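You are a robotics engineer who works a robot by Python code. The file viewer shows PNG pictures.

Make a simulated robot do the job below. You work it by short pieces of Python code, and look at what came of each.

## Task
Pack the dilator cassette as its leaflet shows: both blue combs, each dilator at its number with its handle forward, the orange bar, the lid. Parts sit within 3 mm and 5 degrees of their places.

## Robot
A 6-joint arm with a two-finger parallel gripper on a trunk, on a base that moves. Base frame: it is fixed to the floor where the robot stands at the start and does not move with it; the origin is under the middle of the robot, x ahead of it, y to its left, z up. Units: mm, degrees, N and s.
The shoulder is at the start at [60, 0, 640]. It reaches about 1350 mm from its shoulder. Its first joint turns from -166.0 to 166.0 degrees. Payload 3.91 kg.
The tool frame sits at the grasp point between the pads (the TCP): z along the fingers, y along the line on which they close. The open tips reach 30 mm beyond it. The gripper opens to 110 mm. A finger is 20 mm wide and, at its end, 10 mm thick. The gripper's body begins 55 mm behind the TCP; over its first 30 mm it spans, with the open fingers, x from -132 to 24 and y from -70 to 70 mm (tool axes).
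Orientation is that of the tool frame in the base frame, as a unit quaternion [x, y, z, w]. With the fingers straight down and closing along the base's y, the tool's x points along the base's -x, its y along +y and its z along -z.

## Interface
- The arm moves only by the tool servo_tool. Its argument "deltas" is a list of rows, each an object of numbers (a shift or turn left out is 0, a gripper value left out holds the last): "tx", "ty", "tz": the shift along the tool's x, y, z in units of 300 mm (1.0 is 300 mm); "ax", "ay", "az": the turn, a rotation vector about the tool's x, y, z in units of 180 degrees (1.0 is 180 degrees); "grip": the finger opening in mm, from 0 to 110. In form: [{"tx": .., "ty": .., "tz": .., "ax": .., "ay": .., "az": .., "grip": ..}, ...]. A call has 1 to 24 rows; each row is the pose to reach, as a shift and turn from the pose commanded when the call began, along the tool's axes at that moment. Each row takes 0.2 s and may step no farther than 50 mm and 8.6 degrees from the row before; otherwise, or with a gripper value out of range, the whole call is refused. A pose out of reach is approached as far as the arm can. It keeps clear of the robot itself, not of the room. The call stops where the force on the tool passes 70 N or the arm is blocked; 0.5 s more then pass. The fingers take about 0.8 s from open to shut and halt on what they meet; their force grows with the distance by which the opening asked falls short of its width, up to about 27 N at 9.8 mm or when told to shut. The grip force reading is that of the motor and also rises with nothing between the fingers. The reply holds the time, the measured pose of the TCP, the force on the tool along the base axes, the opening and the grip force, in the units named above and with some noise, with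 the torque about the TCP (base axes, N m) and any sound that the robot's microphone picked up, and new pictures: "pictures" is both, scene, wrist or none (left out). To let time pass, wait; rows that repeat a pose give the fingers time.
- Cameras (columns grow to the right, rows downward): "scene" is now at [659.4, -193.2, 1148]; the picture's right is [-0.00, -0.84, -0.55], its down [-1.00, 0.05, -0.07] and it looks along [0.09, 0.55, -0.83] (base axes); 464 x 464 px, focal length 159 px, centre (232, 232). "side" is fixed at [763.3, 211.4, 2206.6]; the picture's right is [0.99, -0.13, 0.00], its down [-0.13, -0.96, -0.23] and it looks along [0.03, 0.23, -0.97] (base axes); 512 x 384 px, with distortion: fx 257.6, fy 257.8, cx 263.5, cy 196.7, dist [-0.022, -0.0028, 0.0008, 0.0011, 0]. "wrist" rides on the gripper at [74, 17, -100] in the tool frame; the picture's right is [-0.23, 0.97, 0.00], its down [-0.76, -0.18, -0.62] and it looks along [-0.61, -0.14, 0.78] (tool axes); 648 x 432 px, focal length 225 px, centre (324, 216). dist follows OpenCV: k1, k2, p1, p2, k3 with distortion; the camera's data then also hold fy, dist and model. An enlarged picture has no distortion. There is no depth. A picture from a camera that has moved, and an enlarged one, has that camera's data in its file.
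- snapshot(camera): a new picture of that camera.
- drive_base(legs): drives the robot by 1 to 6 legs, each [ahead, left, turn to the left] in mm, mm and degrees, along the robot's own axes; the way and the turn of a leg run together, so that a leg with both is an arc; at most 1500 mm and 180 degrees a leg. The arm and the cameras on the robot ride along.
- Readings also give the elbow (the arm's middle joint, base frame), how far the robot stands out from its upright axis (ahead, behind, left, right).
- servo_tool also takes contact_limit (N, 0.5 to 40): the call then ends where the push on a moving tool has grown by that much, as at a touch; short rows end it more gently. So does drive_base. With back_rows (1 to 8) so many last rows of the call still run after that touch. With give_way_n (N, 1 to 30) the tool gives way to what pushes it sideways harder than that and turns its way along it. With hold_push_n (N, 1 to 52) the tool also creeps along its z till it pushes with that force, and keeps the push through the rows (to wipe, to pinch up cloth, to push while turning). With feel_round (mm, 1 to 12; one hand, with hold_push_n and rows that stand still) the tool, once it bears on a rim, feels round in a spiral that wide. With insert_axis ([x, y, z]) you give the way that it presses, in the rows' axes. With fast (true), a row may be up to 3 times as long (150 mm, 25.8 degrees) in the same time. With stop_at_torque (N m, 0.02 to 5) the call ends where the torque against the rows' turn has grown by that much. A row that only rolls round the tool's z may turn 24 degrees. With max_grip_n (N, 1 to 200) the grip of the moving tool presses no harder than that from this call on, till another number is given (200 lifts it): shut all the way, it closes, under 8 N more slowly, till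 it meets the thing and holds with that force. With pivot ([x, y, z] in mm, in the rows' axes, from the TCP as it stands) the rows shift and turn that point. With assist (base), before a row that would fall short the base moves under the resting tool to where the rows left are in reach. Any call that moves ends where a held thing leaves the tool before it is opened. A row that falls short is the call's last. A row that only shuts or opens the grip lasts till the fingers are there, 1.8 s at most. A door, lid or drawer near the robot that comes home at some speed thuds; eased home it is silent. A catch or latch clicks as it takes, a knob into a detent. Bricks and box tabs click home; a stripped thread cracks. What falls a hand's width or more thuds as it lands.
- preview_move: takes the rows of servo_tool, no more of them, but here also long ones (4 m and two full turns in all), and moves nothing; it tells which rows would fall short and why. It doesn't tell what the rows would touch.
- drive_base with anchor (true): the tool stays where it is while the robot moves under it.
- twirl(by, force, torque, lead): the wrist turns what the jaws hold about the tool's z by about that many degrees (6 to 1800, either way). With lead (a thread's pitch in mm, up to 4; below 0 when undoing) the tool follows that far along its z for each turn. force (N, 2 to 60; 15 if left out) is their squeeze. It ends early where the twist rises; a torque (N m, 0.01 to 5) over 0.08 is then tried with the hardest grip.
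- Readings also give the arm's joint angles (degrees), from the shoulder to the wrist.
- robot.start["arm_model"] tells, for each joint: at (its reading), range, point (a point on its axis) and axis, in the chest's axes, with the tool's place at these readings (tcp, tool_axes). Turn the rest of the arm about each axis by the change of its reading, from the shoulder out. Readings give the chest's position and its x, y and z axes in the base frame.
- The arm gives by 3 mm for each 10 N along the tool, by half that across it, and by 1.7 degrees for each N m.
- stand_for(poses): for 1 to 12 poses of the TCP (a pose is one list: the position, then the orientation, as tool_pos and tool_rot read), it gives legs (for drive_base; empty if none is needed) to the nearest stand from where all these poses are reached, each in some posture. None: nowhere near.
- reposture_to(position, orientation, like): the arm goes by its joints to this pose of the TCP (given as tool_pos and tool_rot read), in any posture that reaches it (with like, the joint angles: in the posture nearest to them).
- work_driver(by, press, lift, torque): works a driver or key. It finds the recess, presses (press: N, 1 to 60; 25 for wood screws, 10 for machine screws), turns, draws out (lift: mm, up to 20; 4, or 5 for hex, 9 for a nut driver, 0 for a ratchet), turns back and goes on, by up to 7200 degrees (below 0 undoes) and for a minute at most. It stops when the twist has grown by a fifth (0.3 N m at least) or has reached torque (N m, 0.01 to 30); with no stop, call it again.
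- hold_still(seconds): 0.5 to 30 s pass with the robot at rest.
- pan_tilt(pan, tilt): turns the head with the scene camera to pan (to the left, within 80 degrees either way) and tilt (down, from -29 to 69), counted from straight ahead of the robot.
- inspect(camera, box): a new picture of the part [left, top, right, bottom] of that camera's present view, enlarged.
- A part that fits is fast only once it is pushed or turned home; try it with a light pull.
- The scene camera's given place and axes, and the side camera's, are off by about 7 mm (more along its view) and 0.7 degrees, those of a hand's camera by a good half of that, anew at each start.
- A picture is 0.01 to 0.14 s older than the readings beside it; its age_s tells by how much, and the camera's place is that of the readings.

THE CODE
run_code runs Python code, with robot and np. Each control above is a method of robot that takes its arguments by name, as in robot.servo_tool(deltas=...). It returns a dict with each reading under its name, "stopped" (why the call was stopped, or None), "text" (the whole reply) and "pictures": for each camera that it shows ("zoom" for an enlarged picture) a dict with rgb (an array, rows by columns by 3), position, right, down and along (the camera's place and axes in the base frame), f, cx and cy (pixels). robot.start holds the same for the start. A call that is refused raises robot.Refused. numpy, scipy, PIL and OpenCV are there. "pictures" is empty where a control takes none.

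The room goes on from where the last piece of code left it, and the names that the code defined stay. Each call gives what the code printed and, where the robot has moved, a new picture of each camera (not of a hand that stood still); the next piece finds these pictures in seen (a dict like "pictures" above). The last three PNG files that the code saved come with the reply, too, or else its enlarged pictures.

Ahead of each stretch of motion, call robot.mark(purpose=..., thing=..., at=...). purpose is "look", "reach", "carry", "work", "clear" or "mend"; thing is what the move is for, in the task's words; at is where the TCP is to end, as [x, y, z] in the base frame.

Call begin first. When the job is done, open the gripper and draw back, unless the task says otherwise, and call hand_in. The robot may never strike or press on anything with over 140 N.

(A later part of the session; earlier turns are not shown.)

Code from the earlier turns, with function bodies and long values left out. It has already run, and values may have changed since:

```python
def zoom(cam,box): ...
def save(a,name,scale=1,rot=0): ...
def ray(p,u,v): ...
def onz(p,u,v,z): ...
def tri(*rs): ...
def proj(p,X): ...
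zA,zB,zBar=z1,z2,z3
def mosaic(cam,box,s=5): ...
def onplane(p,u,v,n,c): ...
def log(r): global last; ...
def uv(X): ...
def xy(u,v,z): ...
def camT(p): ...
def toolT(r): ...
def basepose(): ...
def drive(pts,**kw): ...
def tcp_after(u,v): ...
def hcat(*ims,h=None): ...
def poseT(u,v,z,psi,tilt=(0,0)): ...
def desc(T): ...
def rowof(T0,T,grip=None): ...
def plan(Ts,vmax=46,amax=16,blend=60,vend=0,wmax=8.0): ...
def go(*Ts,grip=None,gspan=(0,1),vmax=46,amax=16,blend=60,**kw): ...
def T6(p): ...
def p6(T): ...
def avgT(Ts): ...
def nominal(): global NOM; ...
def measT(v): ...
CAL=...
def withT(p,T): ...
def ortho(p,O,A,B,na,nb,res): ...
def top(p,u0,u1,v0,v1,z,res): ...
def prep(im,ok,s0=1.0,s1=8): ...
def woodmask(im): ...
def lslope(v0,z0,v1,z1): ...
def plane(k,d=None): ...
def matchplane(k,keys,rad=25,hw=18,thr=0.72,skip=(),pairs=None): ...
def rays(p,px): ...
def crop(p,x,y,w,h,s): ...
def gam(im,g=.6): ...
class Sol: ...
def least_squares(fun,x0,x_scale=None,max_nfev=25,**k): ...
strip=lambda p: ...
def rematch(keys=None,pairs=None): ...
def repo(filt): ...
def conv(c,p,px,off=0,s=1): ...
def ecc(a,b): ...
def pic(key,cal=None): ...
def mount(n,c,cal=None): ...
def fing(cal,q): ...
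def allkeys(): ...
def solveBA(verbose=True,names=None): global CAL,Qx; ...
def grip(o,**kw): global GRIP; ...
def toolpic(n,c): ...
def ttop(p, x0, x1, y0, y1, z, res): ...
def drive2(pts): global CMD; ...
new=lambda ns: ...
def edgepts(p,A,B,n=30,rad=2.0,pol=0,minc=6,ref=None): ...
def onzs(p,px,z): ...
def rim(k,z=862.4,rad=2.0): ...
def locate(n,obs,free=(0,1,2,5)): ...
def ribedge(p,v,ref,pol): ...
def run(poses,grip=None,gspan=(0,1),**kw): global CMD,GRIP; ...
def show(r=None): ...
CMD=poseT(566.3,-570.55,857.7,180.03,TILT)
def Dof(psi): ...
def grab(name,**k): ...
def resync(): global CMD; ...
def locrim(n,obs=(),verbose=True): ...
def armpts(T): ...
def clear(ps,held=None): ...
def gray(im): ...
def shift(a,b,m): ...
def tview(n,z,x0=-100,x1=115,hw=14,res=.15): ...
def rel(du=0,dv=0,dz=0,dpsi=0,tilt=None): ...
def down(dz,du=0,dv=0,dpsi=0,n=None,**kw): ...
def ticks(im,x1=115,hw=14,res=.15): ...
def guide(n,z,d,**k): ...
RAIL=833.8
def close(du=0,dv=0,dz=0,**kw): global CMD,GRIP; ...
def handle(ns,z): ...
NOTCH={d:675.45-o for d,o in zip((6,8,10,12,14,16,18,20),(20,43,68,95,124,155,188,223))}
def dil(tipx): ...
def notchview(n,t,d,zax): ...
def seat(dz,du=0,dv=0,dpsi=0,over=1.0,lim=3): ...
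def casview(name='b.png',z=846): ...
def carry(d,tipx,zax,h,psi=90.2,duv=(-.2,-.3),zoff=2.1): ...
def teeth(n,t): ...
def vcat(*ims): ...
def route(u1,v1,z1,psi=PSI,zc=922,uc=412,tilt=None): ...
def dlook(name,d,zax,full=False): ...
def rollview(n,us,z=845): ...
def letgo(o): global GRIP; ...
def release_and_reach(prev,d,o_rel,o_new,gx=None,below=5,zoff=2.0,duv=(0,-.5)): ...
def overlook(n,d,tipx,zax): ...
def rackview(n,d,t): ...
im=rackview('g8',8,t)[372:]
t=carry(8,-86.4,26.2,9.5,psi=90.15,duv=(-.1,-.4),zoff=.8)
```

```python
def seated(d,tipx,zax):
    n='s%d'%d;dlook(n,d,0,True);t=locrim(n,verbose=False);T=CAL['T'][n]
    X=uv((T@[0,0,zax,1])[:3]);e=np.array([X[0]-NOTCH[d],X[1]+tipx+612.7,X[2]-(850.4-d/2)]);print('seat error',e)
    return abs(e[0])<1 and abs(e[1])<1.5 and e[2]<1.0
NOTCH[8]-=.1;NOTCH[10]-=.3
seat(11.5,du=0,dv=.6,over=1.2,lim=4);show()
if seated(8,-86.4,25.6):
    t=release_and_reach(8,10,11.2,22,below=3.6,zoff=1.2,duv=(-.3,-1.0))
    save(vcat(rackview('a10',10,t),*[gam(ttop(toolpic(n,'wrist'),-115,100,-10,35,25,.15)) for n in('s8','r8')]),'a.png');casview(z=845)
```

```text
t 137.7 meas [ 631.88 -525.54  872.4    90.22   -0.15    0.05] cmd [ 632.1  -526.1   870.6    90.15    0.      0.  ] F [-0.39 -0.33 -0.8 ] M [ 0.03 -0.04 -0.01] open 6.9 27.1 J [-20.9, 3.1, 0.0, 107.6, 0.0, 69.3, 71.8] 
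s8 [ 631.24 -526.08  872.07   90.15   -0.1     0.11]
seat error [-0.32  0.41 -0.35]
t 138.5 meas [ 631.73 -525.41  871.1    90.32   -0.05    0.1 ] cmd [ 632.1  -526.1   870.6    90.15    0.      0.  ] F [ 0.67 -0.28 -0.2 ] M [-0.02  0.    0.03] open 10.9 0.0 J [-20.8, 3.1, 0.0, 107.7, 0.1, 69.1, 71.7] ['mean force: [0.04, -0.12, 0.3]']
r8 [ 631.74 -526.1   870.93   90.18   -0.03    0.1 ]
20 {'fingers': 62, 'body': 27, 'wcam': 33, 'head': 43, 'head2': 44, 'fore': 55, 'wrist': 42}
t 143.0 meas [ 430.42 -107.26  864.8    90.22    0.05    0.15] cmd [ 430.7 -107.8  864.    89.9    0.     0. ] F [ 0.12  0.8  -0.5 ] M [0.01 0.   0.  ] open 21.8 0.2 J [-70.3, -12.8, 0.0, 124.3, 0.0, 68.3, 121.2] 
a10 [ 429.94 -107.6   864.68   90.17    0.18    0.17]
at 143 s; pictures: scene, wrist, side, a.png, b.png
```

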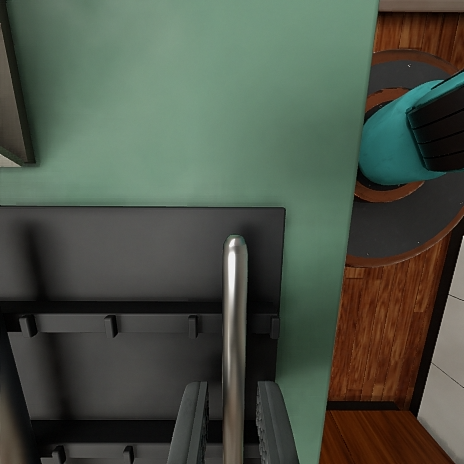

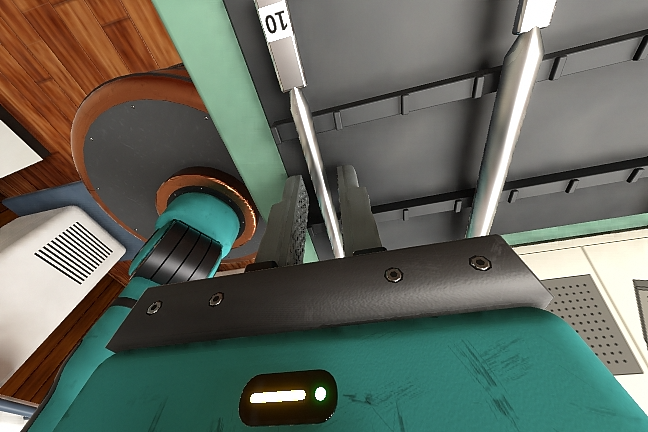

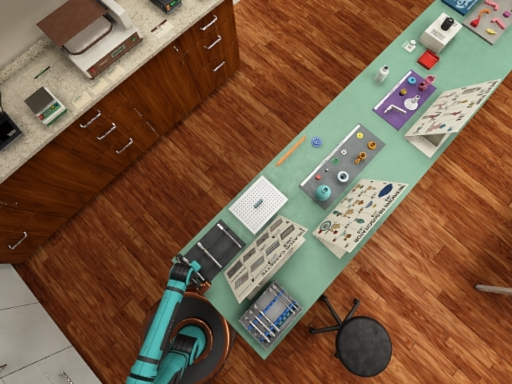

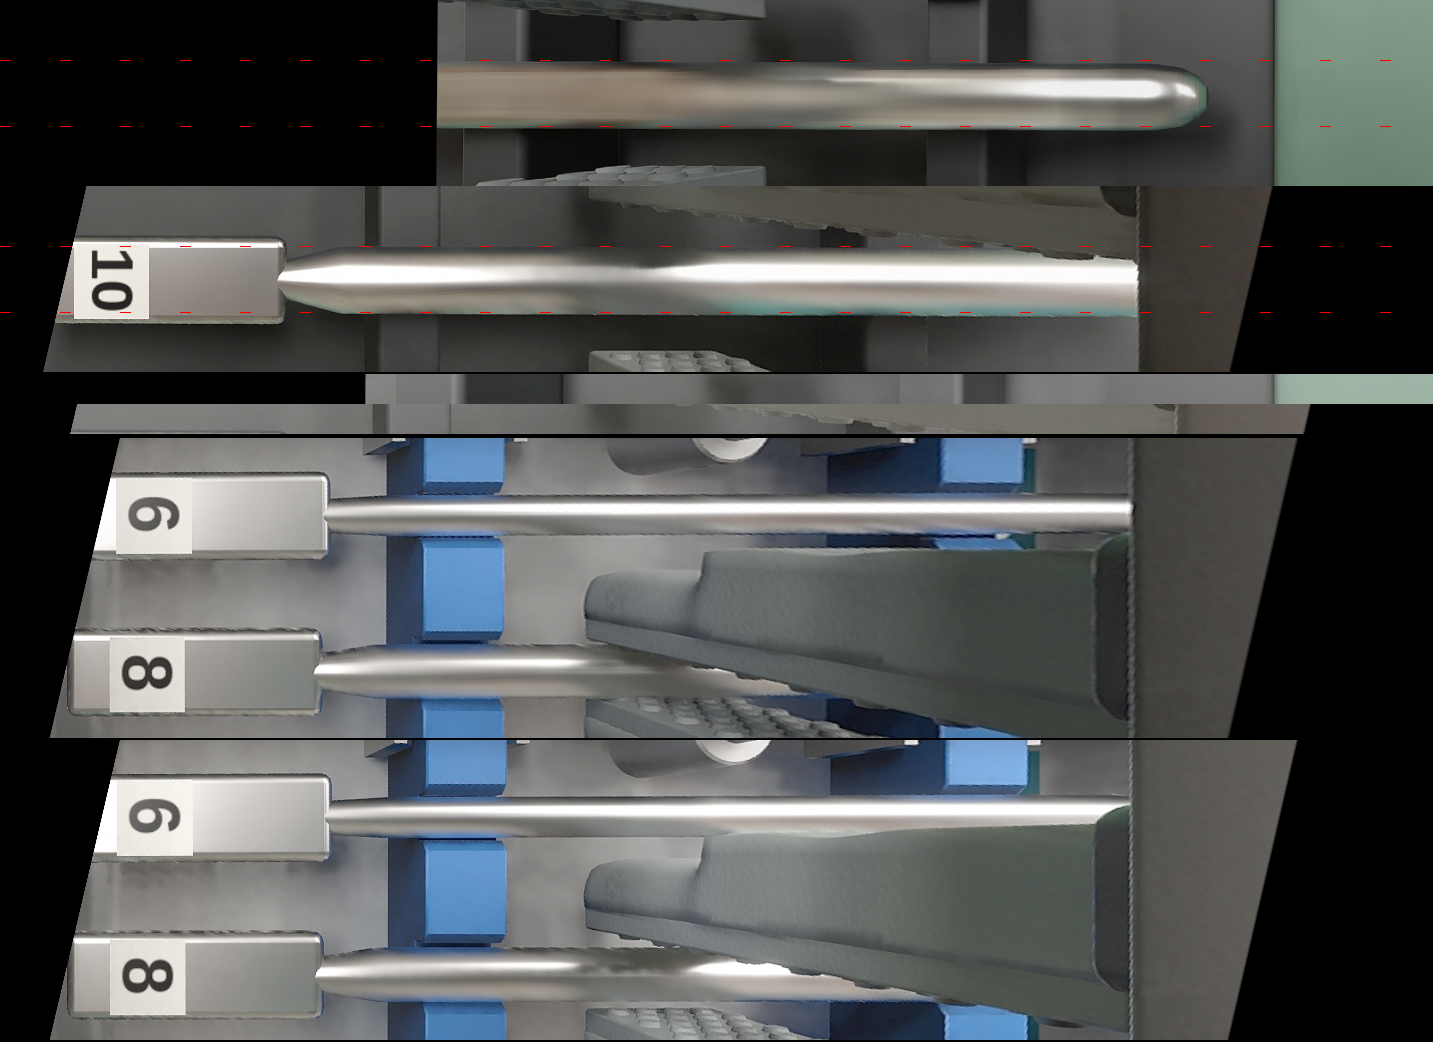

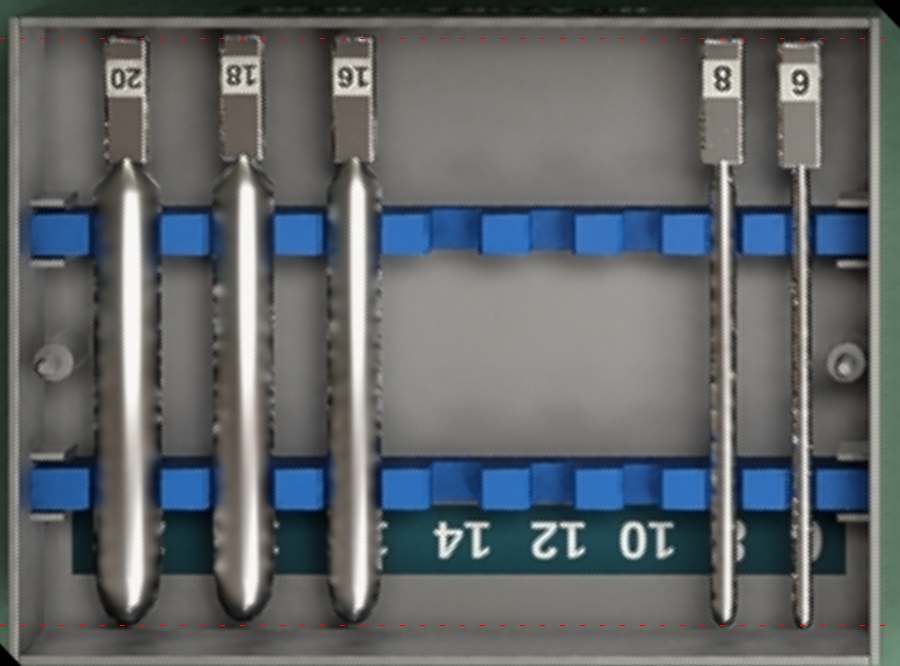

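```python
close(du=-.3);show()
assert 8<last['opening']<11
t=carry(10,-81.1,26.1,8,psi=90.15,duv=(-.1,-.2),zoff=.5)
```

```text
t 143.6 meas [ 430.4  -109.04  864.9    89.7    -0.1     0.21] cmd [ 430.4 -107.8  864.    89.9    0.     0. ] F [-0.97 -0.25  0.1 ] M [0.06 0.01 0.05] open 9.1 26.5 J [-70.1, -12.8, 0.0, 124.4, 0.1, 68.3, 121.5] 
20 {'fingers': 62, 'body': 26, 'wcam': 41, 'head': 43, 'head2': 44, 'held': 27, 'fore': 56, 'wrist': 43}
t 148.1 meas [ 606.73 -531.56  881.3    90.22    0.1    -0.21] cmd [ 606.85 -531.8   882.     90.15    0.      0.  ] F [ 0.05  0.22 -1.  ] M [ 0.02 -0.03  0.01] open 9.1 26.8 J [-19.6, 0.8, 0.0, 109.2, -0.1, 69.9, 70.5] 
o10 [ 606.74 -531.25  881.43   90.22    0.09   -0.13]
s0 -0.00; s1 -0.02; s6 -0.02; s7 0.07; w0 -0.02; w1 0.03; w2 -0.05; w3 0.79; w4 -0.29; w5 0.01; 
located [ 606.85 -531.4   881.51   90.19    0.02   -0.13] +- [0.04 0.07 0.04]
need du rear -0.05 front 0.21  dv -0.15  dz -10.01
at 148 s; pictures: scene, wrist, side, a.png
```

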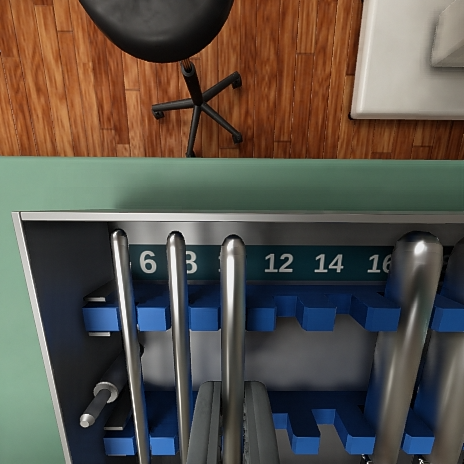

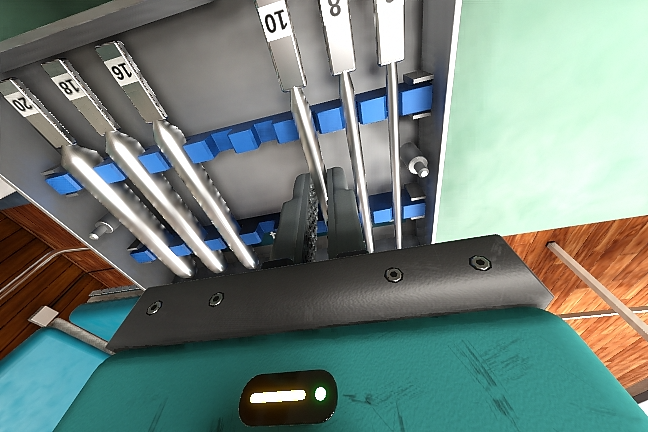

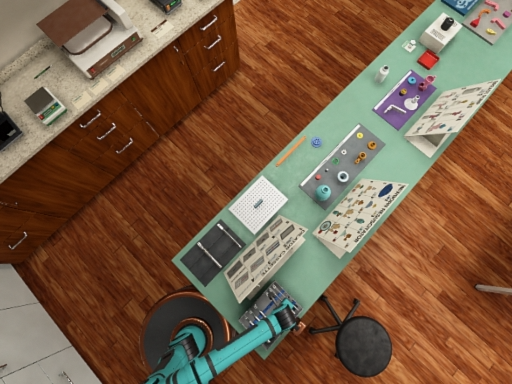

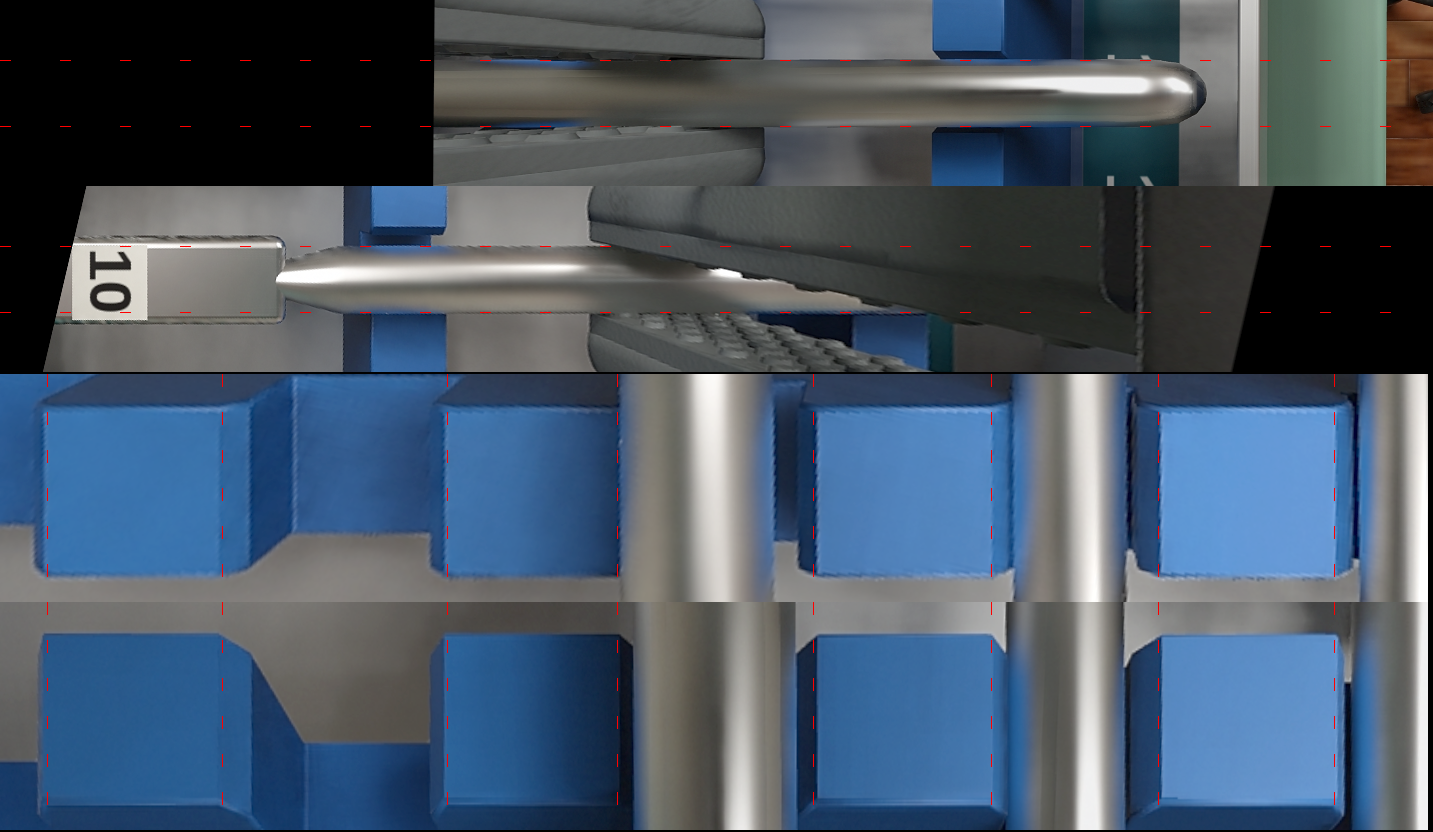

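```python
NOTCH[10]+=.15;NOTCH[12]-=.2;NOTCH[14]-=.25
seat(10.0,du=.5,dv=-.1,over=1.2,lim=4);show()
if seated(10,-81.0,26.1):
    t=release_and_reach(10,12,13.3,24,gx=81,below=3.8,zoff=.8,duv=(0,-.6))
    save(rackview('a12',12,t),'a.png');casview(z=845)
```

```text
t 149.5 meas [ 607.32 -531.14  872.2    90.06   -0.26    0.  ] cmd [ 607.35 -531.9   870.8    90.15    0.      0.  ] F [-0.86  0.05 -0.1 ] M [ 0.    0.05 -0.07] open 9.1 26.9 J [-19.6, 1.2, 0.0, 109.8, -0.2, 69.0, 70.6] 
s10 [ 607.52 -531.78  872.06   90.09   -0.15   -0.08]
seat error [ 0.47 -0.08  0.2 ]
t 150.2 meas [ 607.35 -530.78  871.7    90.06    0.05   -0.1 ] cmd [ 607.35 -531.9   870.8    90.15    0.      0.  ] F [ 0.09 -0.84 -0.4 ] M [-0.01 -0.01  0.  ] open 13.6 0.1 J [-19.6, 1.1, 0.0, 110.0, -0.1, 68.7, 70.6] ['mean force: [-0.63, -0.78, 0.38]']
r10 [ 607.04 -531.56  871.7    90.07    0.12   -0.05]
24 {'fingers': 69, 'body': 32, 'wcam': 42, 'head': 26, 'head2': 35, 'fore': 59, 'wrist': 46}
t 155.6 meas [ 677.3  -111.52  864.5    90.06    0.05    0.15] cmd [ 675.8 -112.4  865.2   89.9    0.     0. ] F [ 0.36  0.61 -1.1 ] M [ 0.   -0.01  0.03] open 24.4 0.1 J [-58.7, 8.2, 0.0, 102.2, 0.0, 69.3, 109.8] 
a12 [ 676.5  -112.05  864.63   90.05    0.02    0.11]
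at 156 s; pictures: scene, wrist, side, a.png, b.png
```

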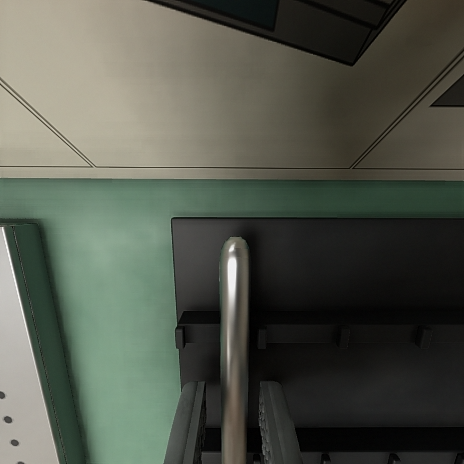

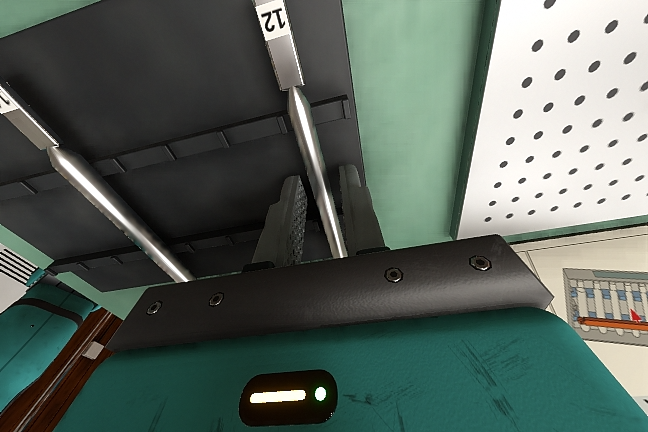

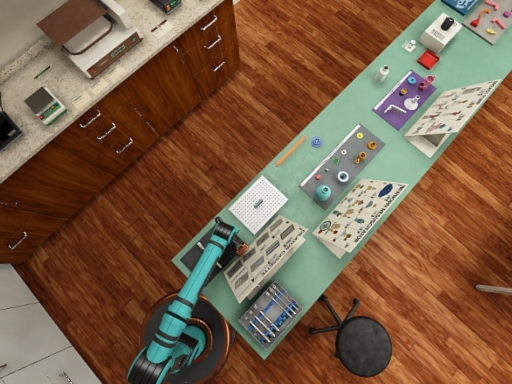

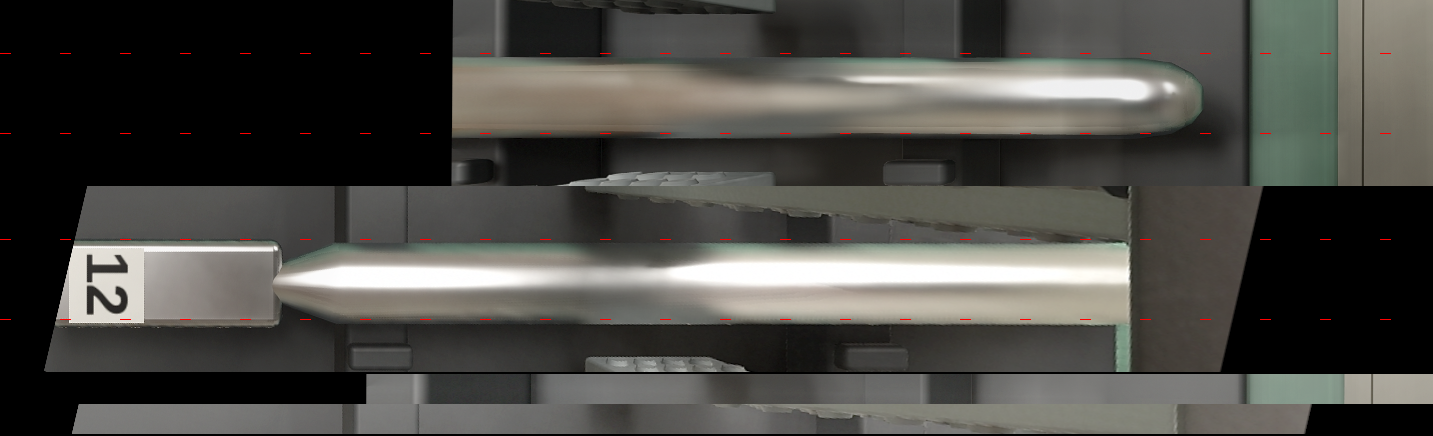

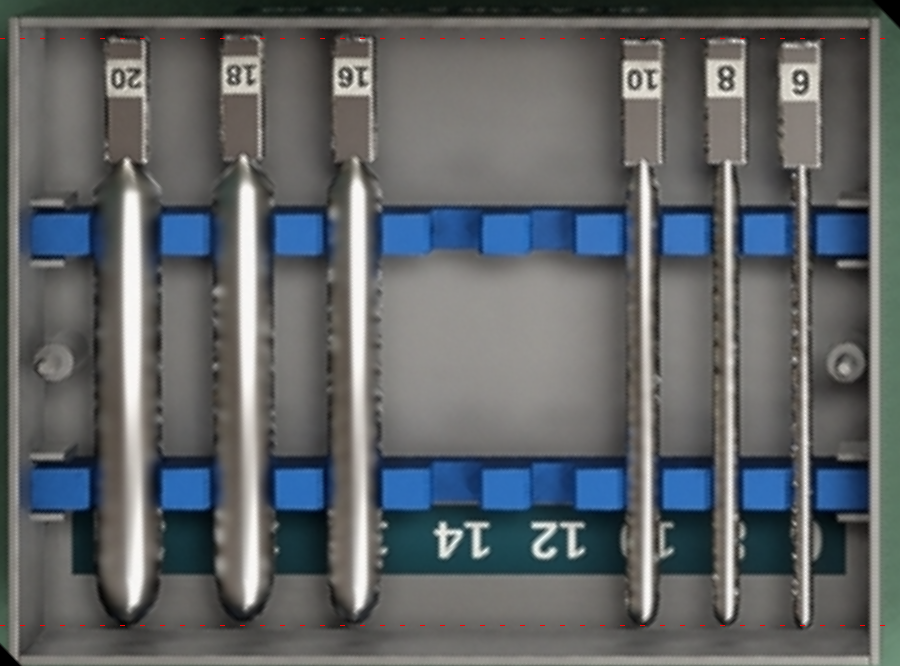

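```python
close(du=-.65);show()
assert 10<last['opening']<13
t=carry(12,-80.3,24.9,8,psi=90.15,duv=(0,-.2),zoff=.3)
```

```text
t 156.2 meas [ 675.66 -112.13  865.4    90.06   -0.05    0.1 ] cmd [ 675.15 -112.4   865.2    89.9     0.      0.  ] F [-0.02  0.78 -0.4 ] M [-0.02 -0.01 -0.01] open 11.1 27.8 J [-58.8, 8.2, 0.0, 102.3, 0.1, 69.4, 109.8] 
23 {'fingers': 69, 'body': 32, 'wcam': 43, 'head': 29, 'head2': 35, 'held': 23, 'fore': 60, 'wrist': 47}
t 161.4 meas [ 579.19 -531.59  882.1    90.06    0.05    0.15] cmd [ 580.1  -532.6   881.     90.15    0.      0.  ] F [ 0.37 -0.17 -1.4 ] M [ 0.    0.   -0.04] open 11.1 26.8 J [-18.6, -1.6, 0.0, 111.8, 0.0, 69.7, 69.6] 
o12 [ 579.08 -532.22  881.43   90.03    0.04    0.13]
s6 -0.02; s7 0.05; w0 -0.02; w1 0.01; w3 0.00; w4 -0.26; w5 0.05; 
located [ 579.18 -532.34  881.84   90.02    0.03    0.12] +- [0.04 0.14 0.09]
need du rear 0.89 front 0.92  dv -0.11  dz -12.54
at 161 s; pictures: scene, wrist, side, a.png
```

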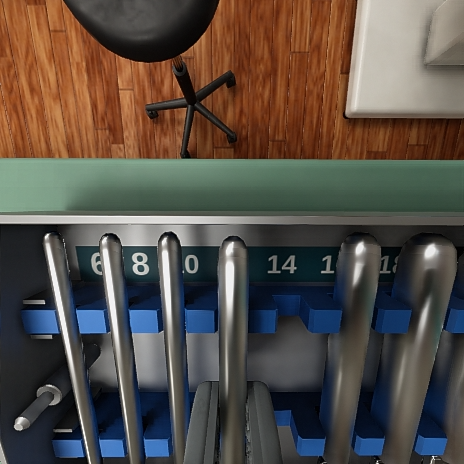

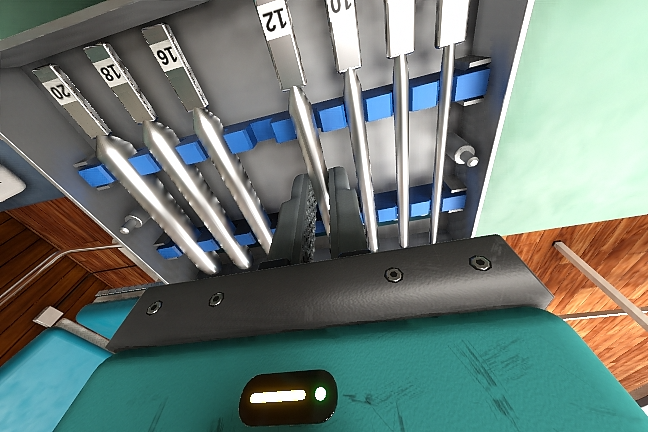

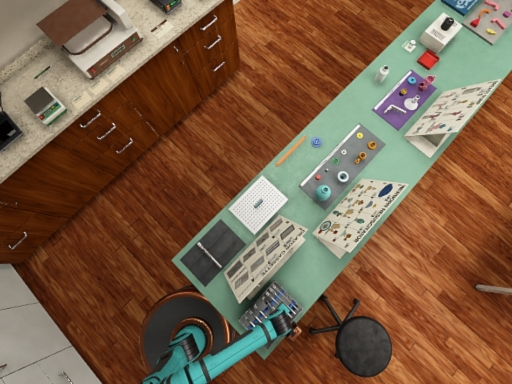

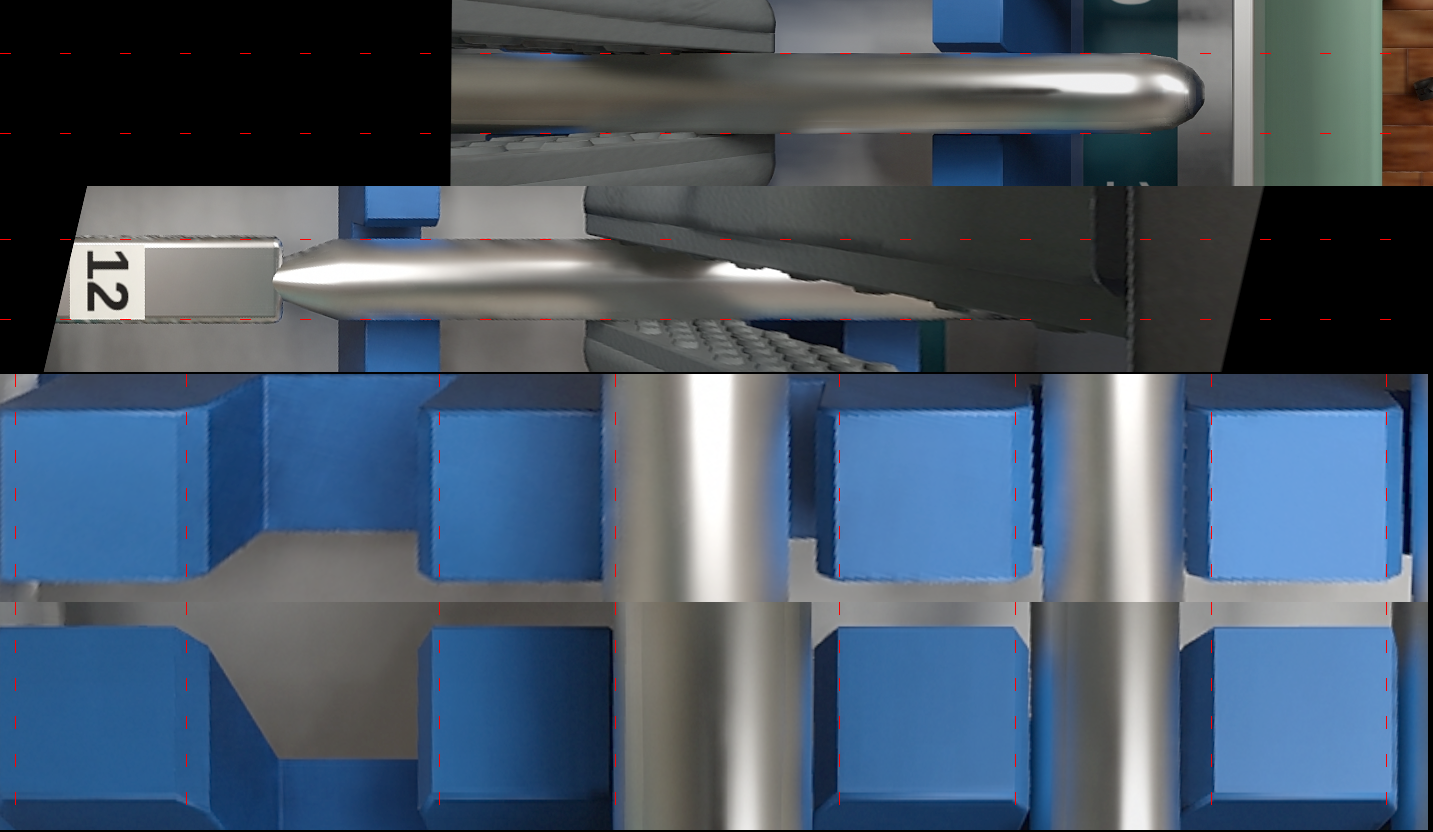

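```python
NOTCH[12]-=.25;NOTCH[14]-=.4
seat(12.3,du=.7,dv=-.1,over=1.4,lim=4);show()
if seated(12,-80.4,24.9):
    t=release_and_reach(12,14,14.8,26,gx=78,below=4.2,zoff=.8,duv=(0,-.6))
    save(rackview('a14',14,t),'a.png');casview(z=845)
```

```text
t 163.1 meas [ 579.4  -532.14  868.7    90.06   -0.05    0.1 ] cmd [ 580.8  -532.7   867.6    90.15    0.      0.  ] F [-0.19  0.41  1.8 ] M [-0.01 -0.01 -0.02] open 11.1 26.5 J [-18.6, -1.2, 0.0, 112.6, 0.1, 68.5, 69.6] ['stopped in row 5: the force on the tool changed by as much as was asked; the commanded pos']
s12 [ 579.93 -532.85  869.23   90.07    0.01    0.12]
seat error [ 0.5  -0.11  0.12]
t 163.9 meas [ 579.43 -532.42  868.4    90.22   -0.15    0.05] cmd [ 580.8  -532.7   867.6    90.15    0.      0.  ] F [-0.23  0.19  0.4 ] M [ 0.01 -0.02  0.03] open 15.2 0.1 J [-18.6, -1.1, 0.0, 112.6, 0.0, 68.6, 69.6] ['mean force: [-0.03, 0.26, 0.48]']
r12 [ 579.99 -533.1   868.91   90.12   -0.1     0.11]
21 {'fingers': 69, 'body': 32, 'wcam': 42, 'head': 26, 'head2': 36, 'fore': 58, 'wrist': 45}
t 168.6 meas [ 534.81 -112.42  867.     90.06   -0.05    0.1 ] cmd [ 534.5 -112.6  865.8   89.9    0.     0. ] F [ 0.2   0.09 -1.  ] M [ 0.02  0.02 -0.02] open 26.1 0.1 J [-63.9, -4.1, 0.0, 116.0, 0.1, 67.9, 114.9] 
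a14 [ 534.1  -112.94  867.13   90.      0.03    0.2 ]
at 169 s; pictures: scene, wrist, side, a.png, b.png
```

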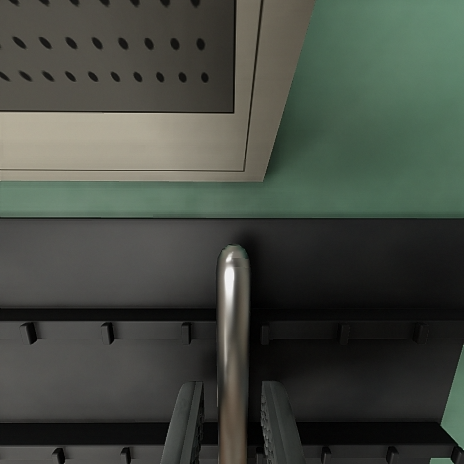

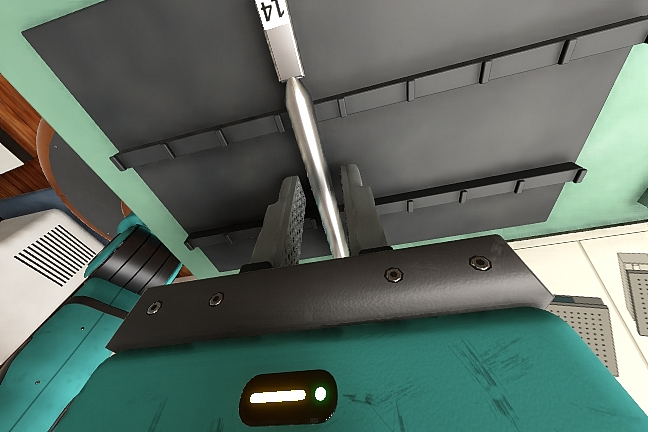

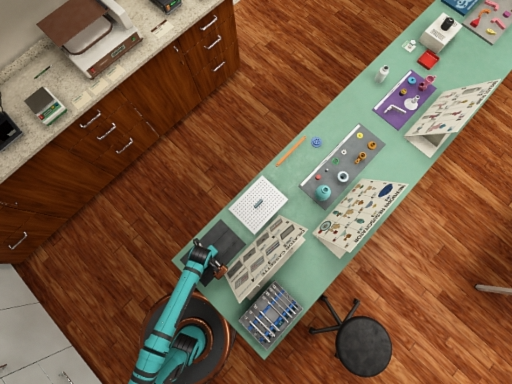

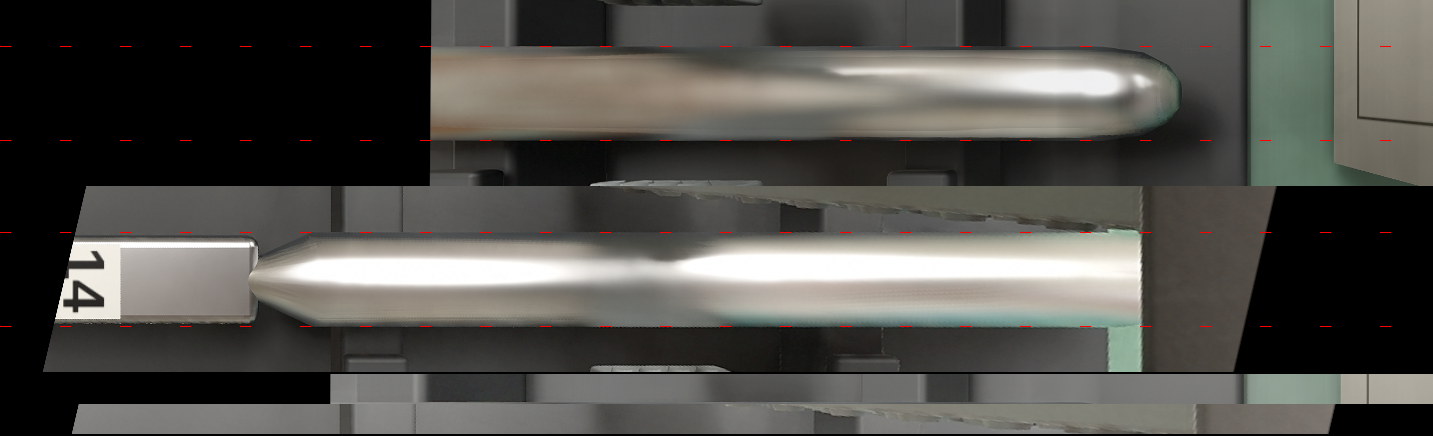

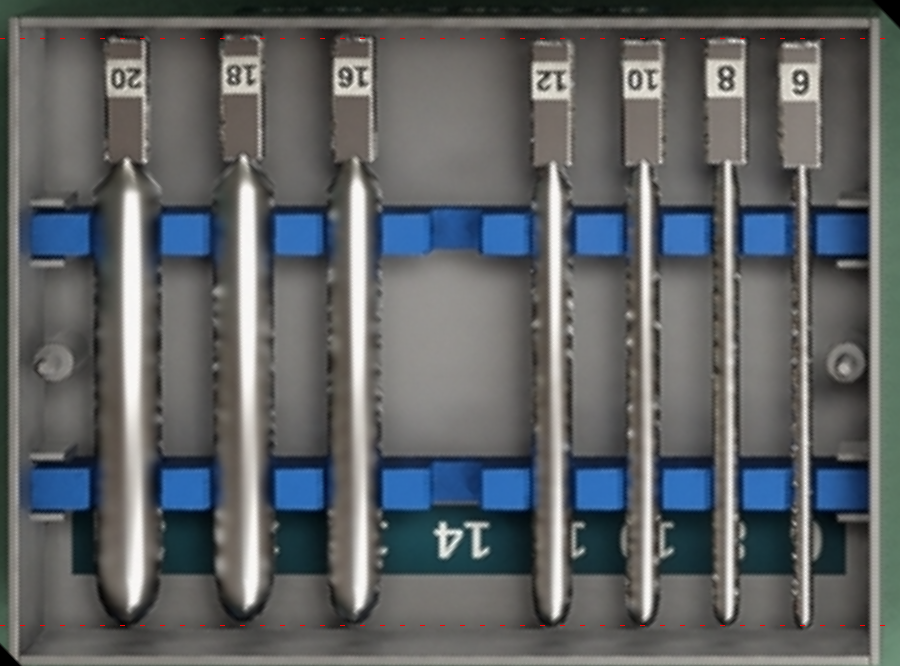

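```python
close();show()
assert 12<last['opening']<15
t=carry(14,-77.3,26.3,8,psi=90.15,duv=(.4,-.2),zoff=.8)
```

```text
t 169.1 meas [ 534.93 -112.26  866.8    90.06   -0.2     0.16] cmd [ 534.5 -112.6  865.8   89.9    0.     0. ] F [-0.05 -0.22  1.  ] M [ 0.01  0.   -0.02] open 13.2 27.0 J [-63.9, -4.0, 0.0, 115.9, 0.1, 68.0, 114.9] ['mean force: [-0.12, 0.04, 0.54]']
20 {'fingers': 69, 'body': 32, 'wcam': 49, 'head': 29, 'head2': 38, 'held': 26, 'fore': 58, 'wrist': 45}
t 173.6 meas [ 550.39 -536.1   885.7    90.06   -0.05    0.1 ] cmd [ 551.1  -535.6   881.9    90.15    0.      0.  ] F [ 0.16  0.52 -1.  ] M [-0.   -0.02  0.01] open 13.2 27.0 J [-17.1, -4.1, 0.0, 114.1, 0.1, 70.0, 68.1] 
o14 [ 550.16 -536.17  884.53   89.98    0.05    0.16]
s6 0.04; s7 0.06; w0 -0.01; w1 0.01; w3 -0.00; w4 -0.12; 
located [ 550.18 -535.75  884.67   89.92    0.02    0.2 ] +- [0.05 0.16 0.05]
need du rear 0.56 front 0.45  dv 0.26  dz -14.98
at 174 s; pictures: scene, wrist, side, a.png
```

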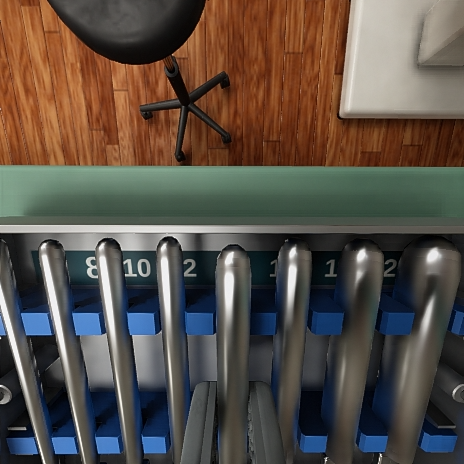

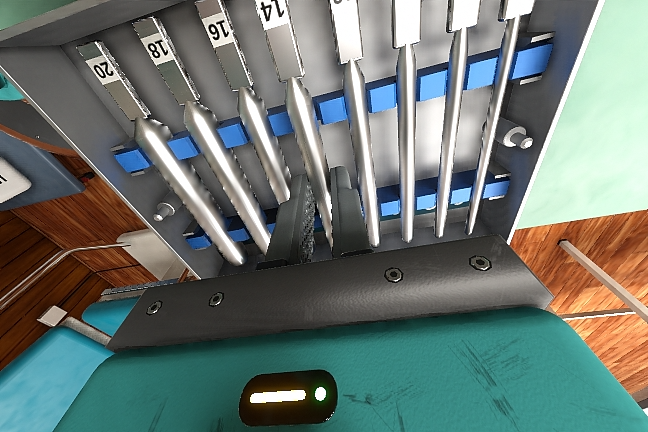

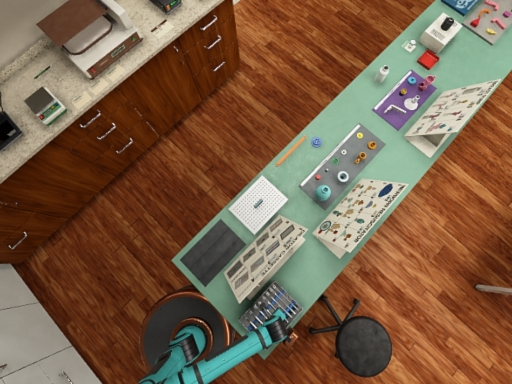

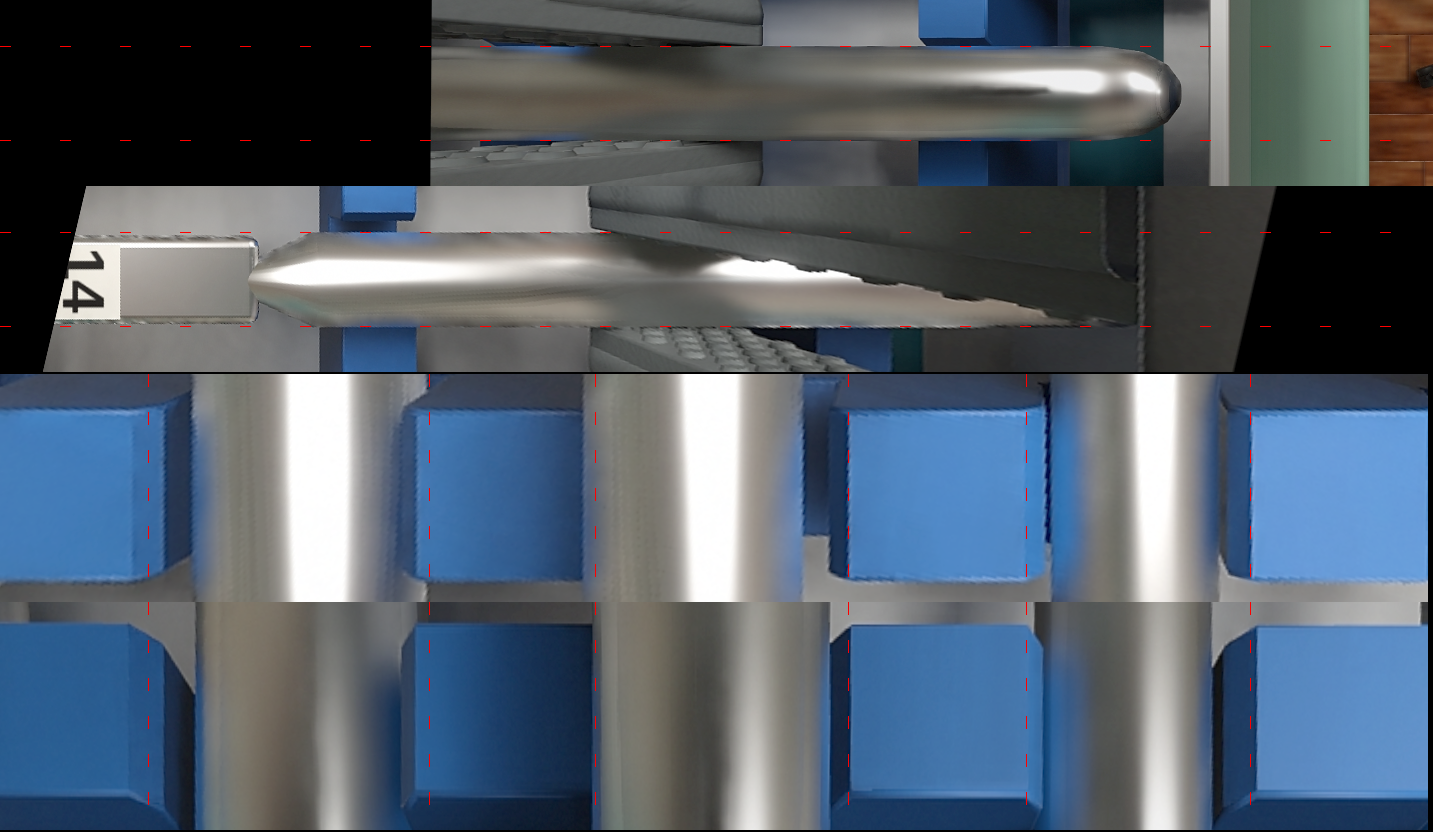

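```python
seat(14.4,du=.5,dv=.2,over=1.4,lim=4);show()
if seated(14,-77.3,26.3):
    t=desc(CMD)
    robot.mark(purpose='clear',thing='dilator 14',at=list(xy(315,-535,950)))
    letgo(16.4);show()
    ps=plan([CMD,poseT(t[0],t[1],930,t[3]),poseT(315,-535,950,180)],blend=35,amax=10);print(len(ps),clear(ps))
    run(ps,grip=28,gspan=(.5,1));show()
    casview(z=845)
    g=grab('afterD',sbox=[60,0,400,250],wbox=None,ss=5)
    save(g['scene']['rgb'][:1000,100:1500],'a.png',.8)
zBar2=withT(zBar,CAL['F']['side']);pa=pic('aisle1/scene')
E1_=uv(tri(ray(zBar2,295/2,583/2),ray(pa,339*2,532*2))[0]);E2_=uv(tri(ray(zBar2,722/2,152/2),ray(pa,163*2,336*2))[0]);print(E1_,E2_)
```

```text
t 175.0 meas [ 550.9  -535.62  868.8    90.06   -0.05    0.1 ] cmd [ 551.6  -535.4   866.1    90.15    0.      0.  ] F [-1.19 -0.2   0.5 ] M [ 0.02  0.04 -0.01] open 13.2 26.5 J [-17.1, -3.7, 0.0, 115.2, 0.1, 68.4, 68.1] 
s14 [ 550.62 -536.2   869.87   89.99   -0.      0.15]
seat error [-0.36 -0.53  0.47]
t 176.0 meas [ 551.17 -536.08  867.9    89.96   -0.31    0.11] cmd [ 551.6  -535.4   866.1    90.15    0.      0.  ] F [-0.03 -0.36 -0.8 ] M [-0.01 -0.02  0.02] open 16.4 0.0 J [-17.1, -3.6, 0.0, 115.2, 0.1, 68.4, 68.1] ['mean force: [-0.36, 0.51, 1.31]']
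17 {'fingers': 104, 'body': 107, 'wcam': 55, 'head': 162, 'head2': 143, 'fore': 90, 'wrist': 101}
t 180.4 meas [ 314.08 -534.79  952.6   179.94    0.18    0.18] cmd [ 315. -535.  950.  180.    0.    0.] F [-0.59  0.22 -0.1 ] M [ 0.04  0.03 -0.01] open 28.1 0.2 J [-1.6, -26.2, 0.0, 124.6, 0.3, 81.5, -37.3] 
[1139.1   -12.49  827.8 ] [1376.83  -11.17  827.5 ]
at 180 s; pictures: scene, wrist, side, b.png, a.png
```

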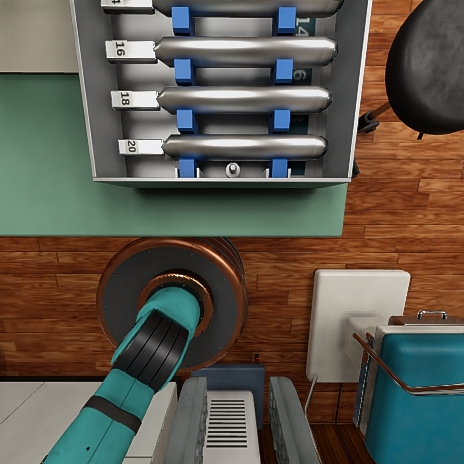

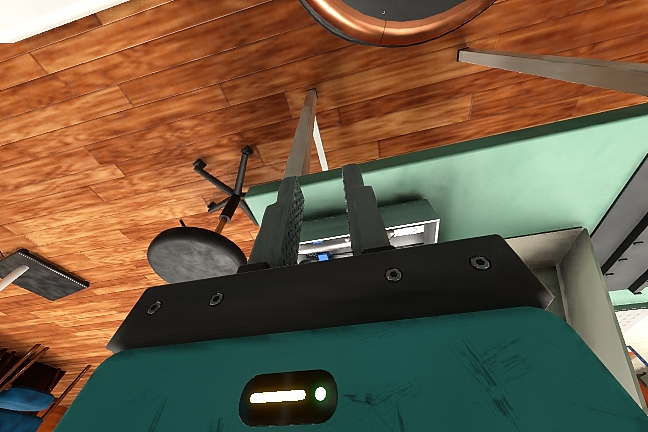

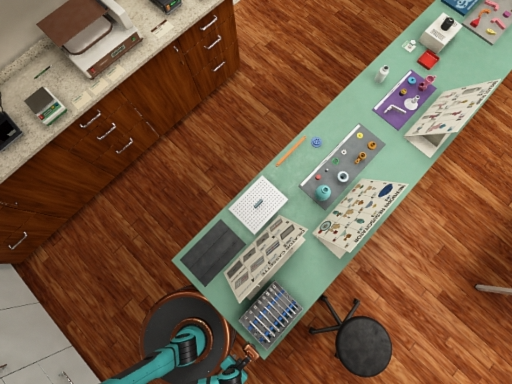

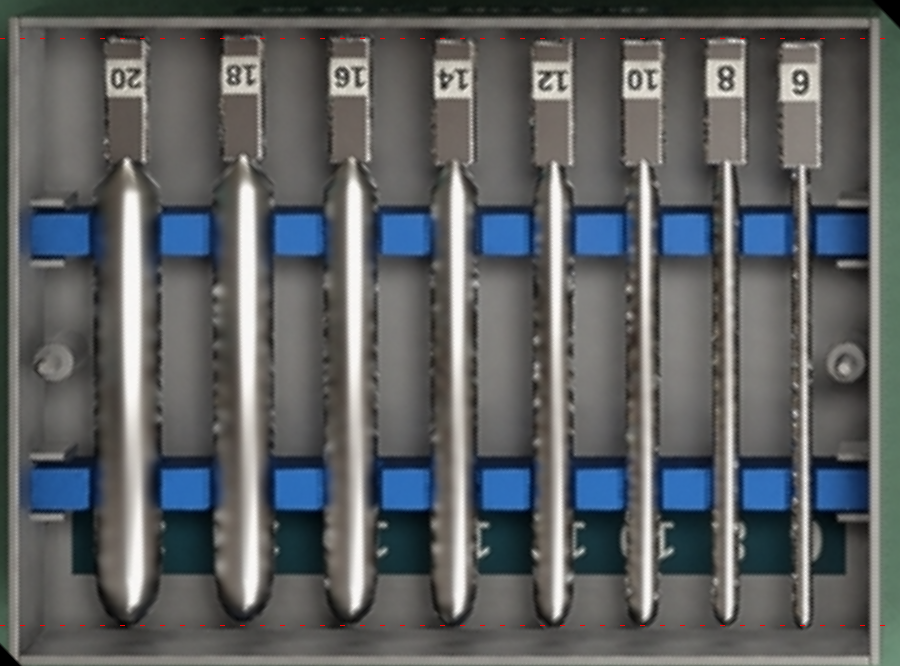

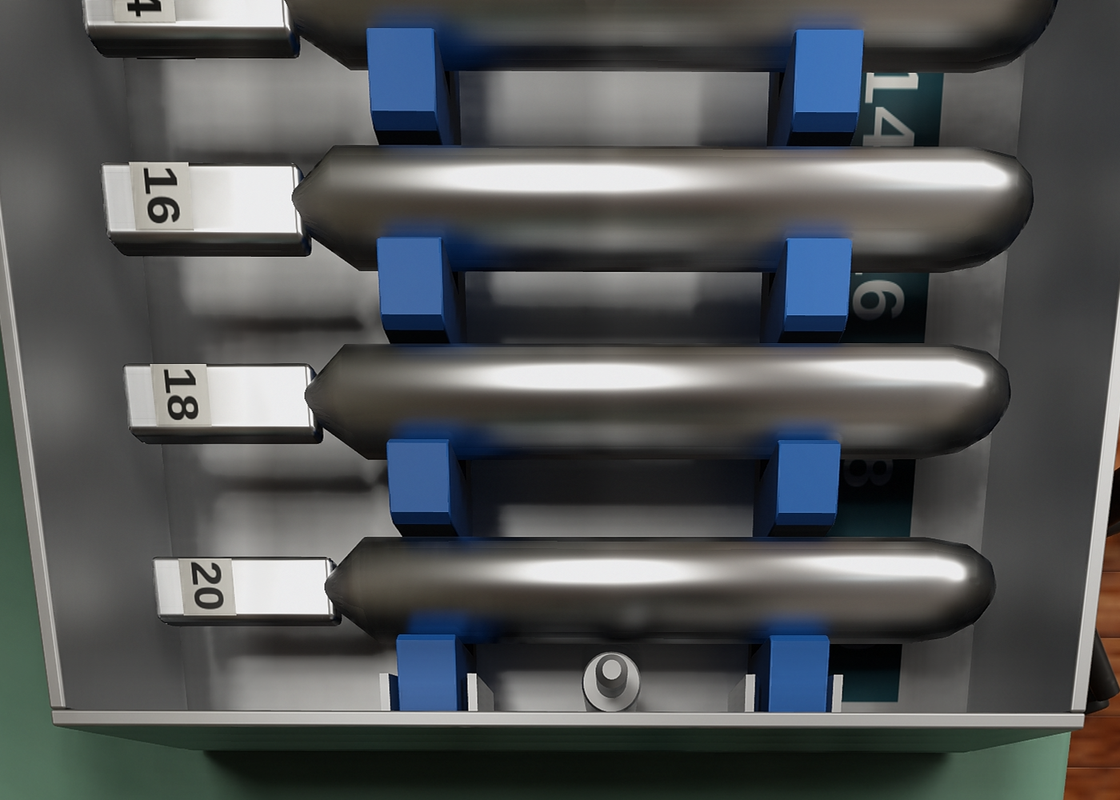

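```python
W3=np.array([(679.3,-428.6,862.4),(679.3,-620.6,862.4),(422,-620.6,862.4),(422,-428.6,862.4),(679.3,-428.6,820),(422,-428.6,820),(422,-620.6,820),(668.8,-532.5,862),(432.5,-532.5,862)],float)
w2=np.array([(135,129),(414,24),(960,481),(608,555),(105,159),(572,582),(915,513),(297,92),(764,500)],float)
C3=W3.mean(0);Xn=np.c_[(W3-C3)/100,np.ones(len(W3))];xn=(w2-400)/400
A=np.concatenate([np.c_[Xn,0*Xn,-xn[:,:1]*Xn],np.c_[0*Xn,Xn,-xn[:,1:]*Xn]]);Pm=np.linalg.svd(A)[2][-1].reshape(3,4)
def lp(X): q=Pm@np.r_[(np.array(X)-C3)/100,1];return q[:2]/q[2]*400+400
print('fit',np.array([lp(X)-x for X,x in zip(W3,w2)]).ravel())
obs={6:(436,82),8:(481,122),10:(532,166),12:(587,212),14:(647,264),16:(712,322),18:(782,385),20:(860,450)}
for d in obs: print(d,lp((NOTCH[d],-612.7,850.4-d/2)),obs[d],'px/mm',(lp((NOTCH[d],-613.7,850.4-d/2))-lp((NOTCH[d],-612.7,850.4-d/2)))[0].round(2))
print('cone base 20',lp((NOTCH[20],-612.7+130,840.4)),(622,494))
```

```text
fit [-0.63  0.78 -0.82 -0.29 -1.27  1.43 -0.55  0.08  0.33 -0.2  -0.61  0.2   0.24  0.05  1.04 -0.28  2.26 -1.76]
6 [435.35  79.73] (436, 82) px/mm 1.6
8 [479.89 118.94] (481, 122) px/mm 1.63
10 [529.   162.03] (532, 166) px/mm 1.67
12 [583.49 209.7 ] (587, 212) px/mm 1.71
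14 [642.89 261.57] (647, 264) px/mm 1.76
16 [705.85 316.49] (712, 322) px/mm 1.8
18 [775.82 377.38] (782, 385) px/mm 1.86
20 [851.77 443.37] (860, 450) px/mm 1.92
cone base 20 [617.98 495.55] (622, 494)
at 180 s; pictures: none, as the robot has not moved
```

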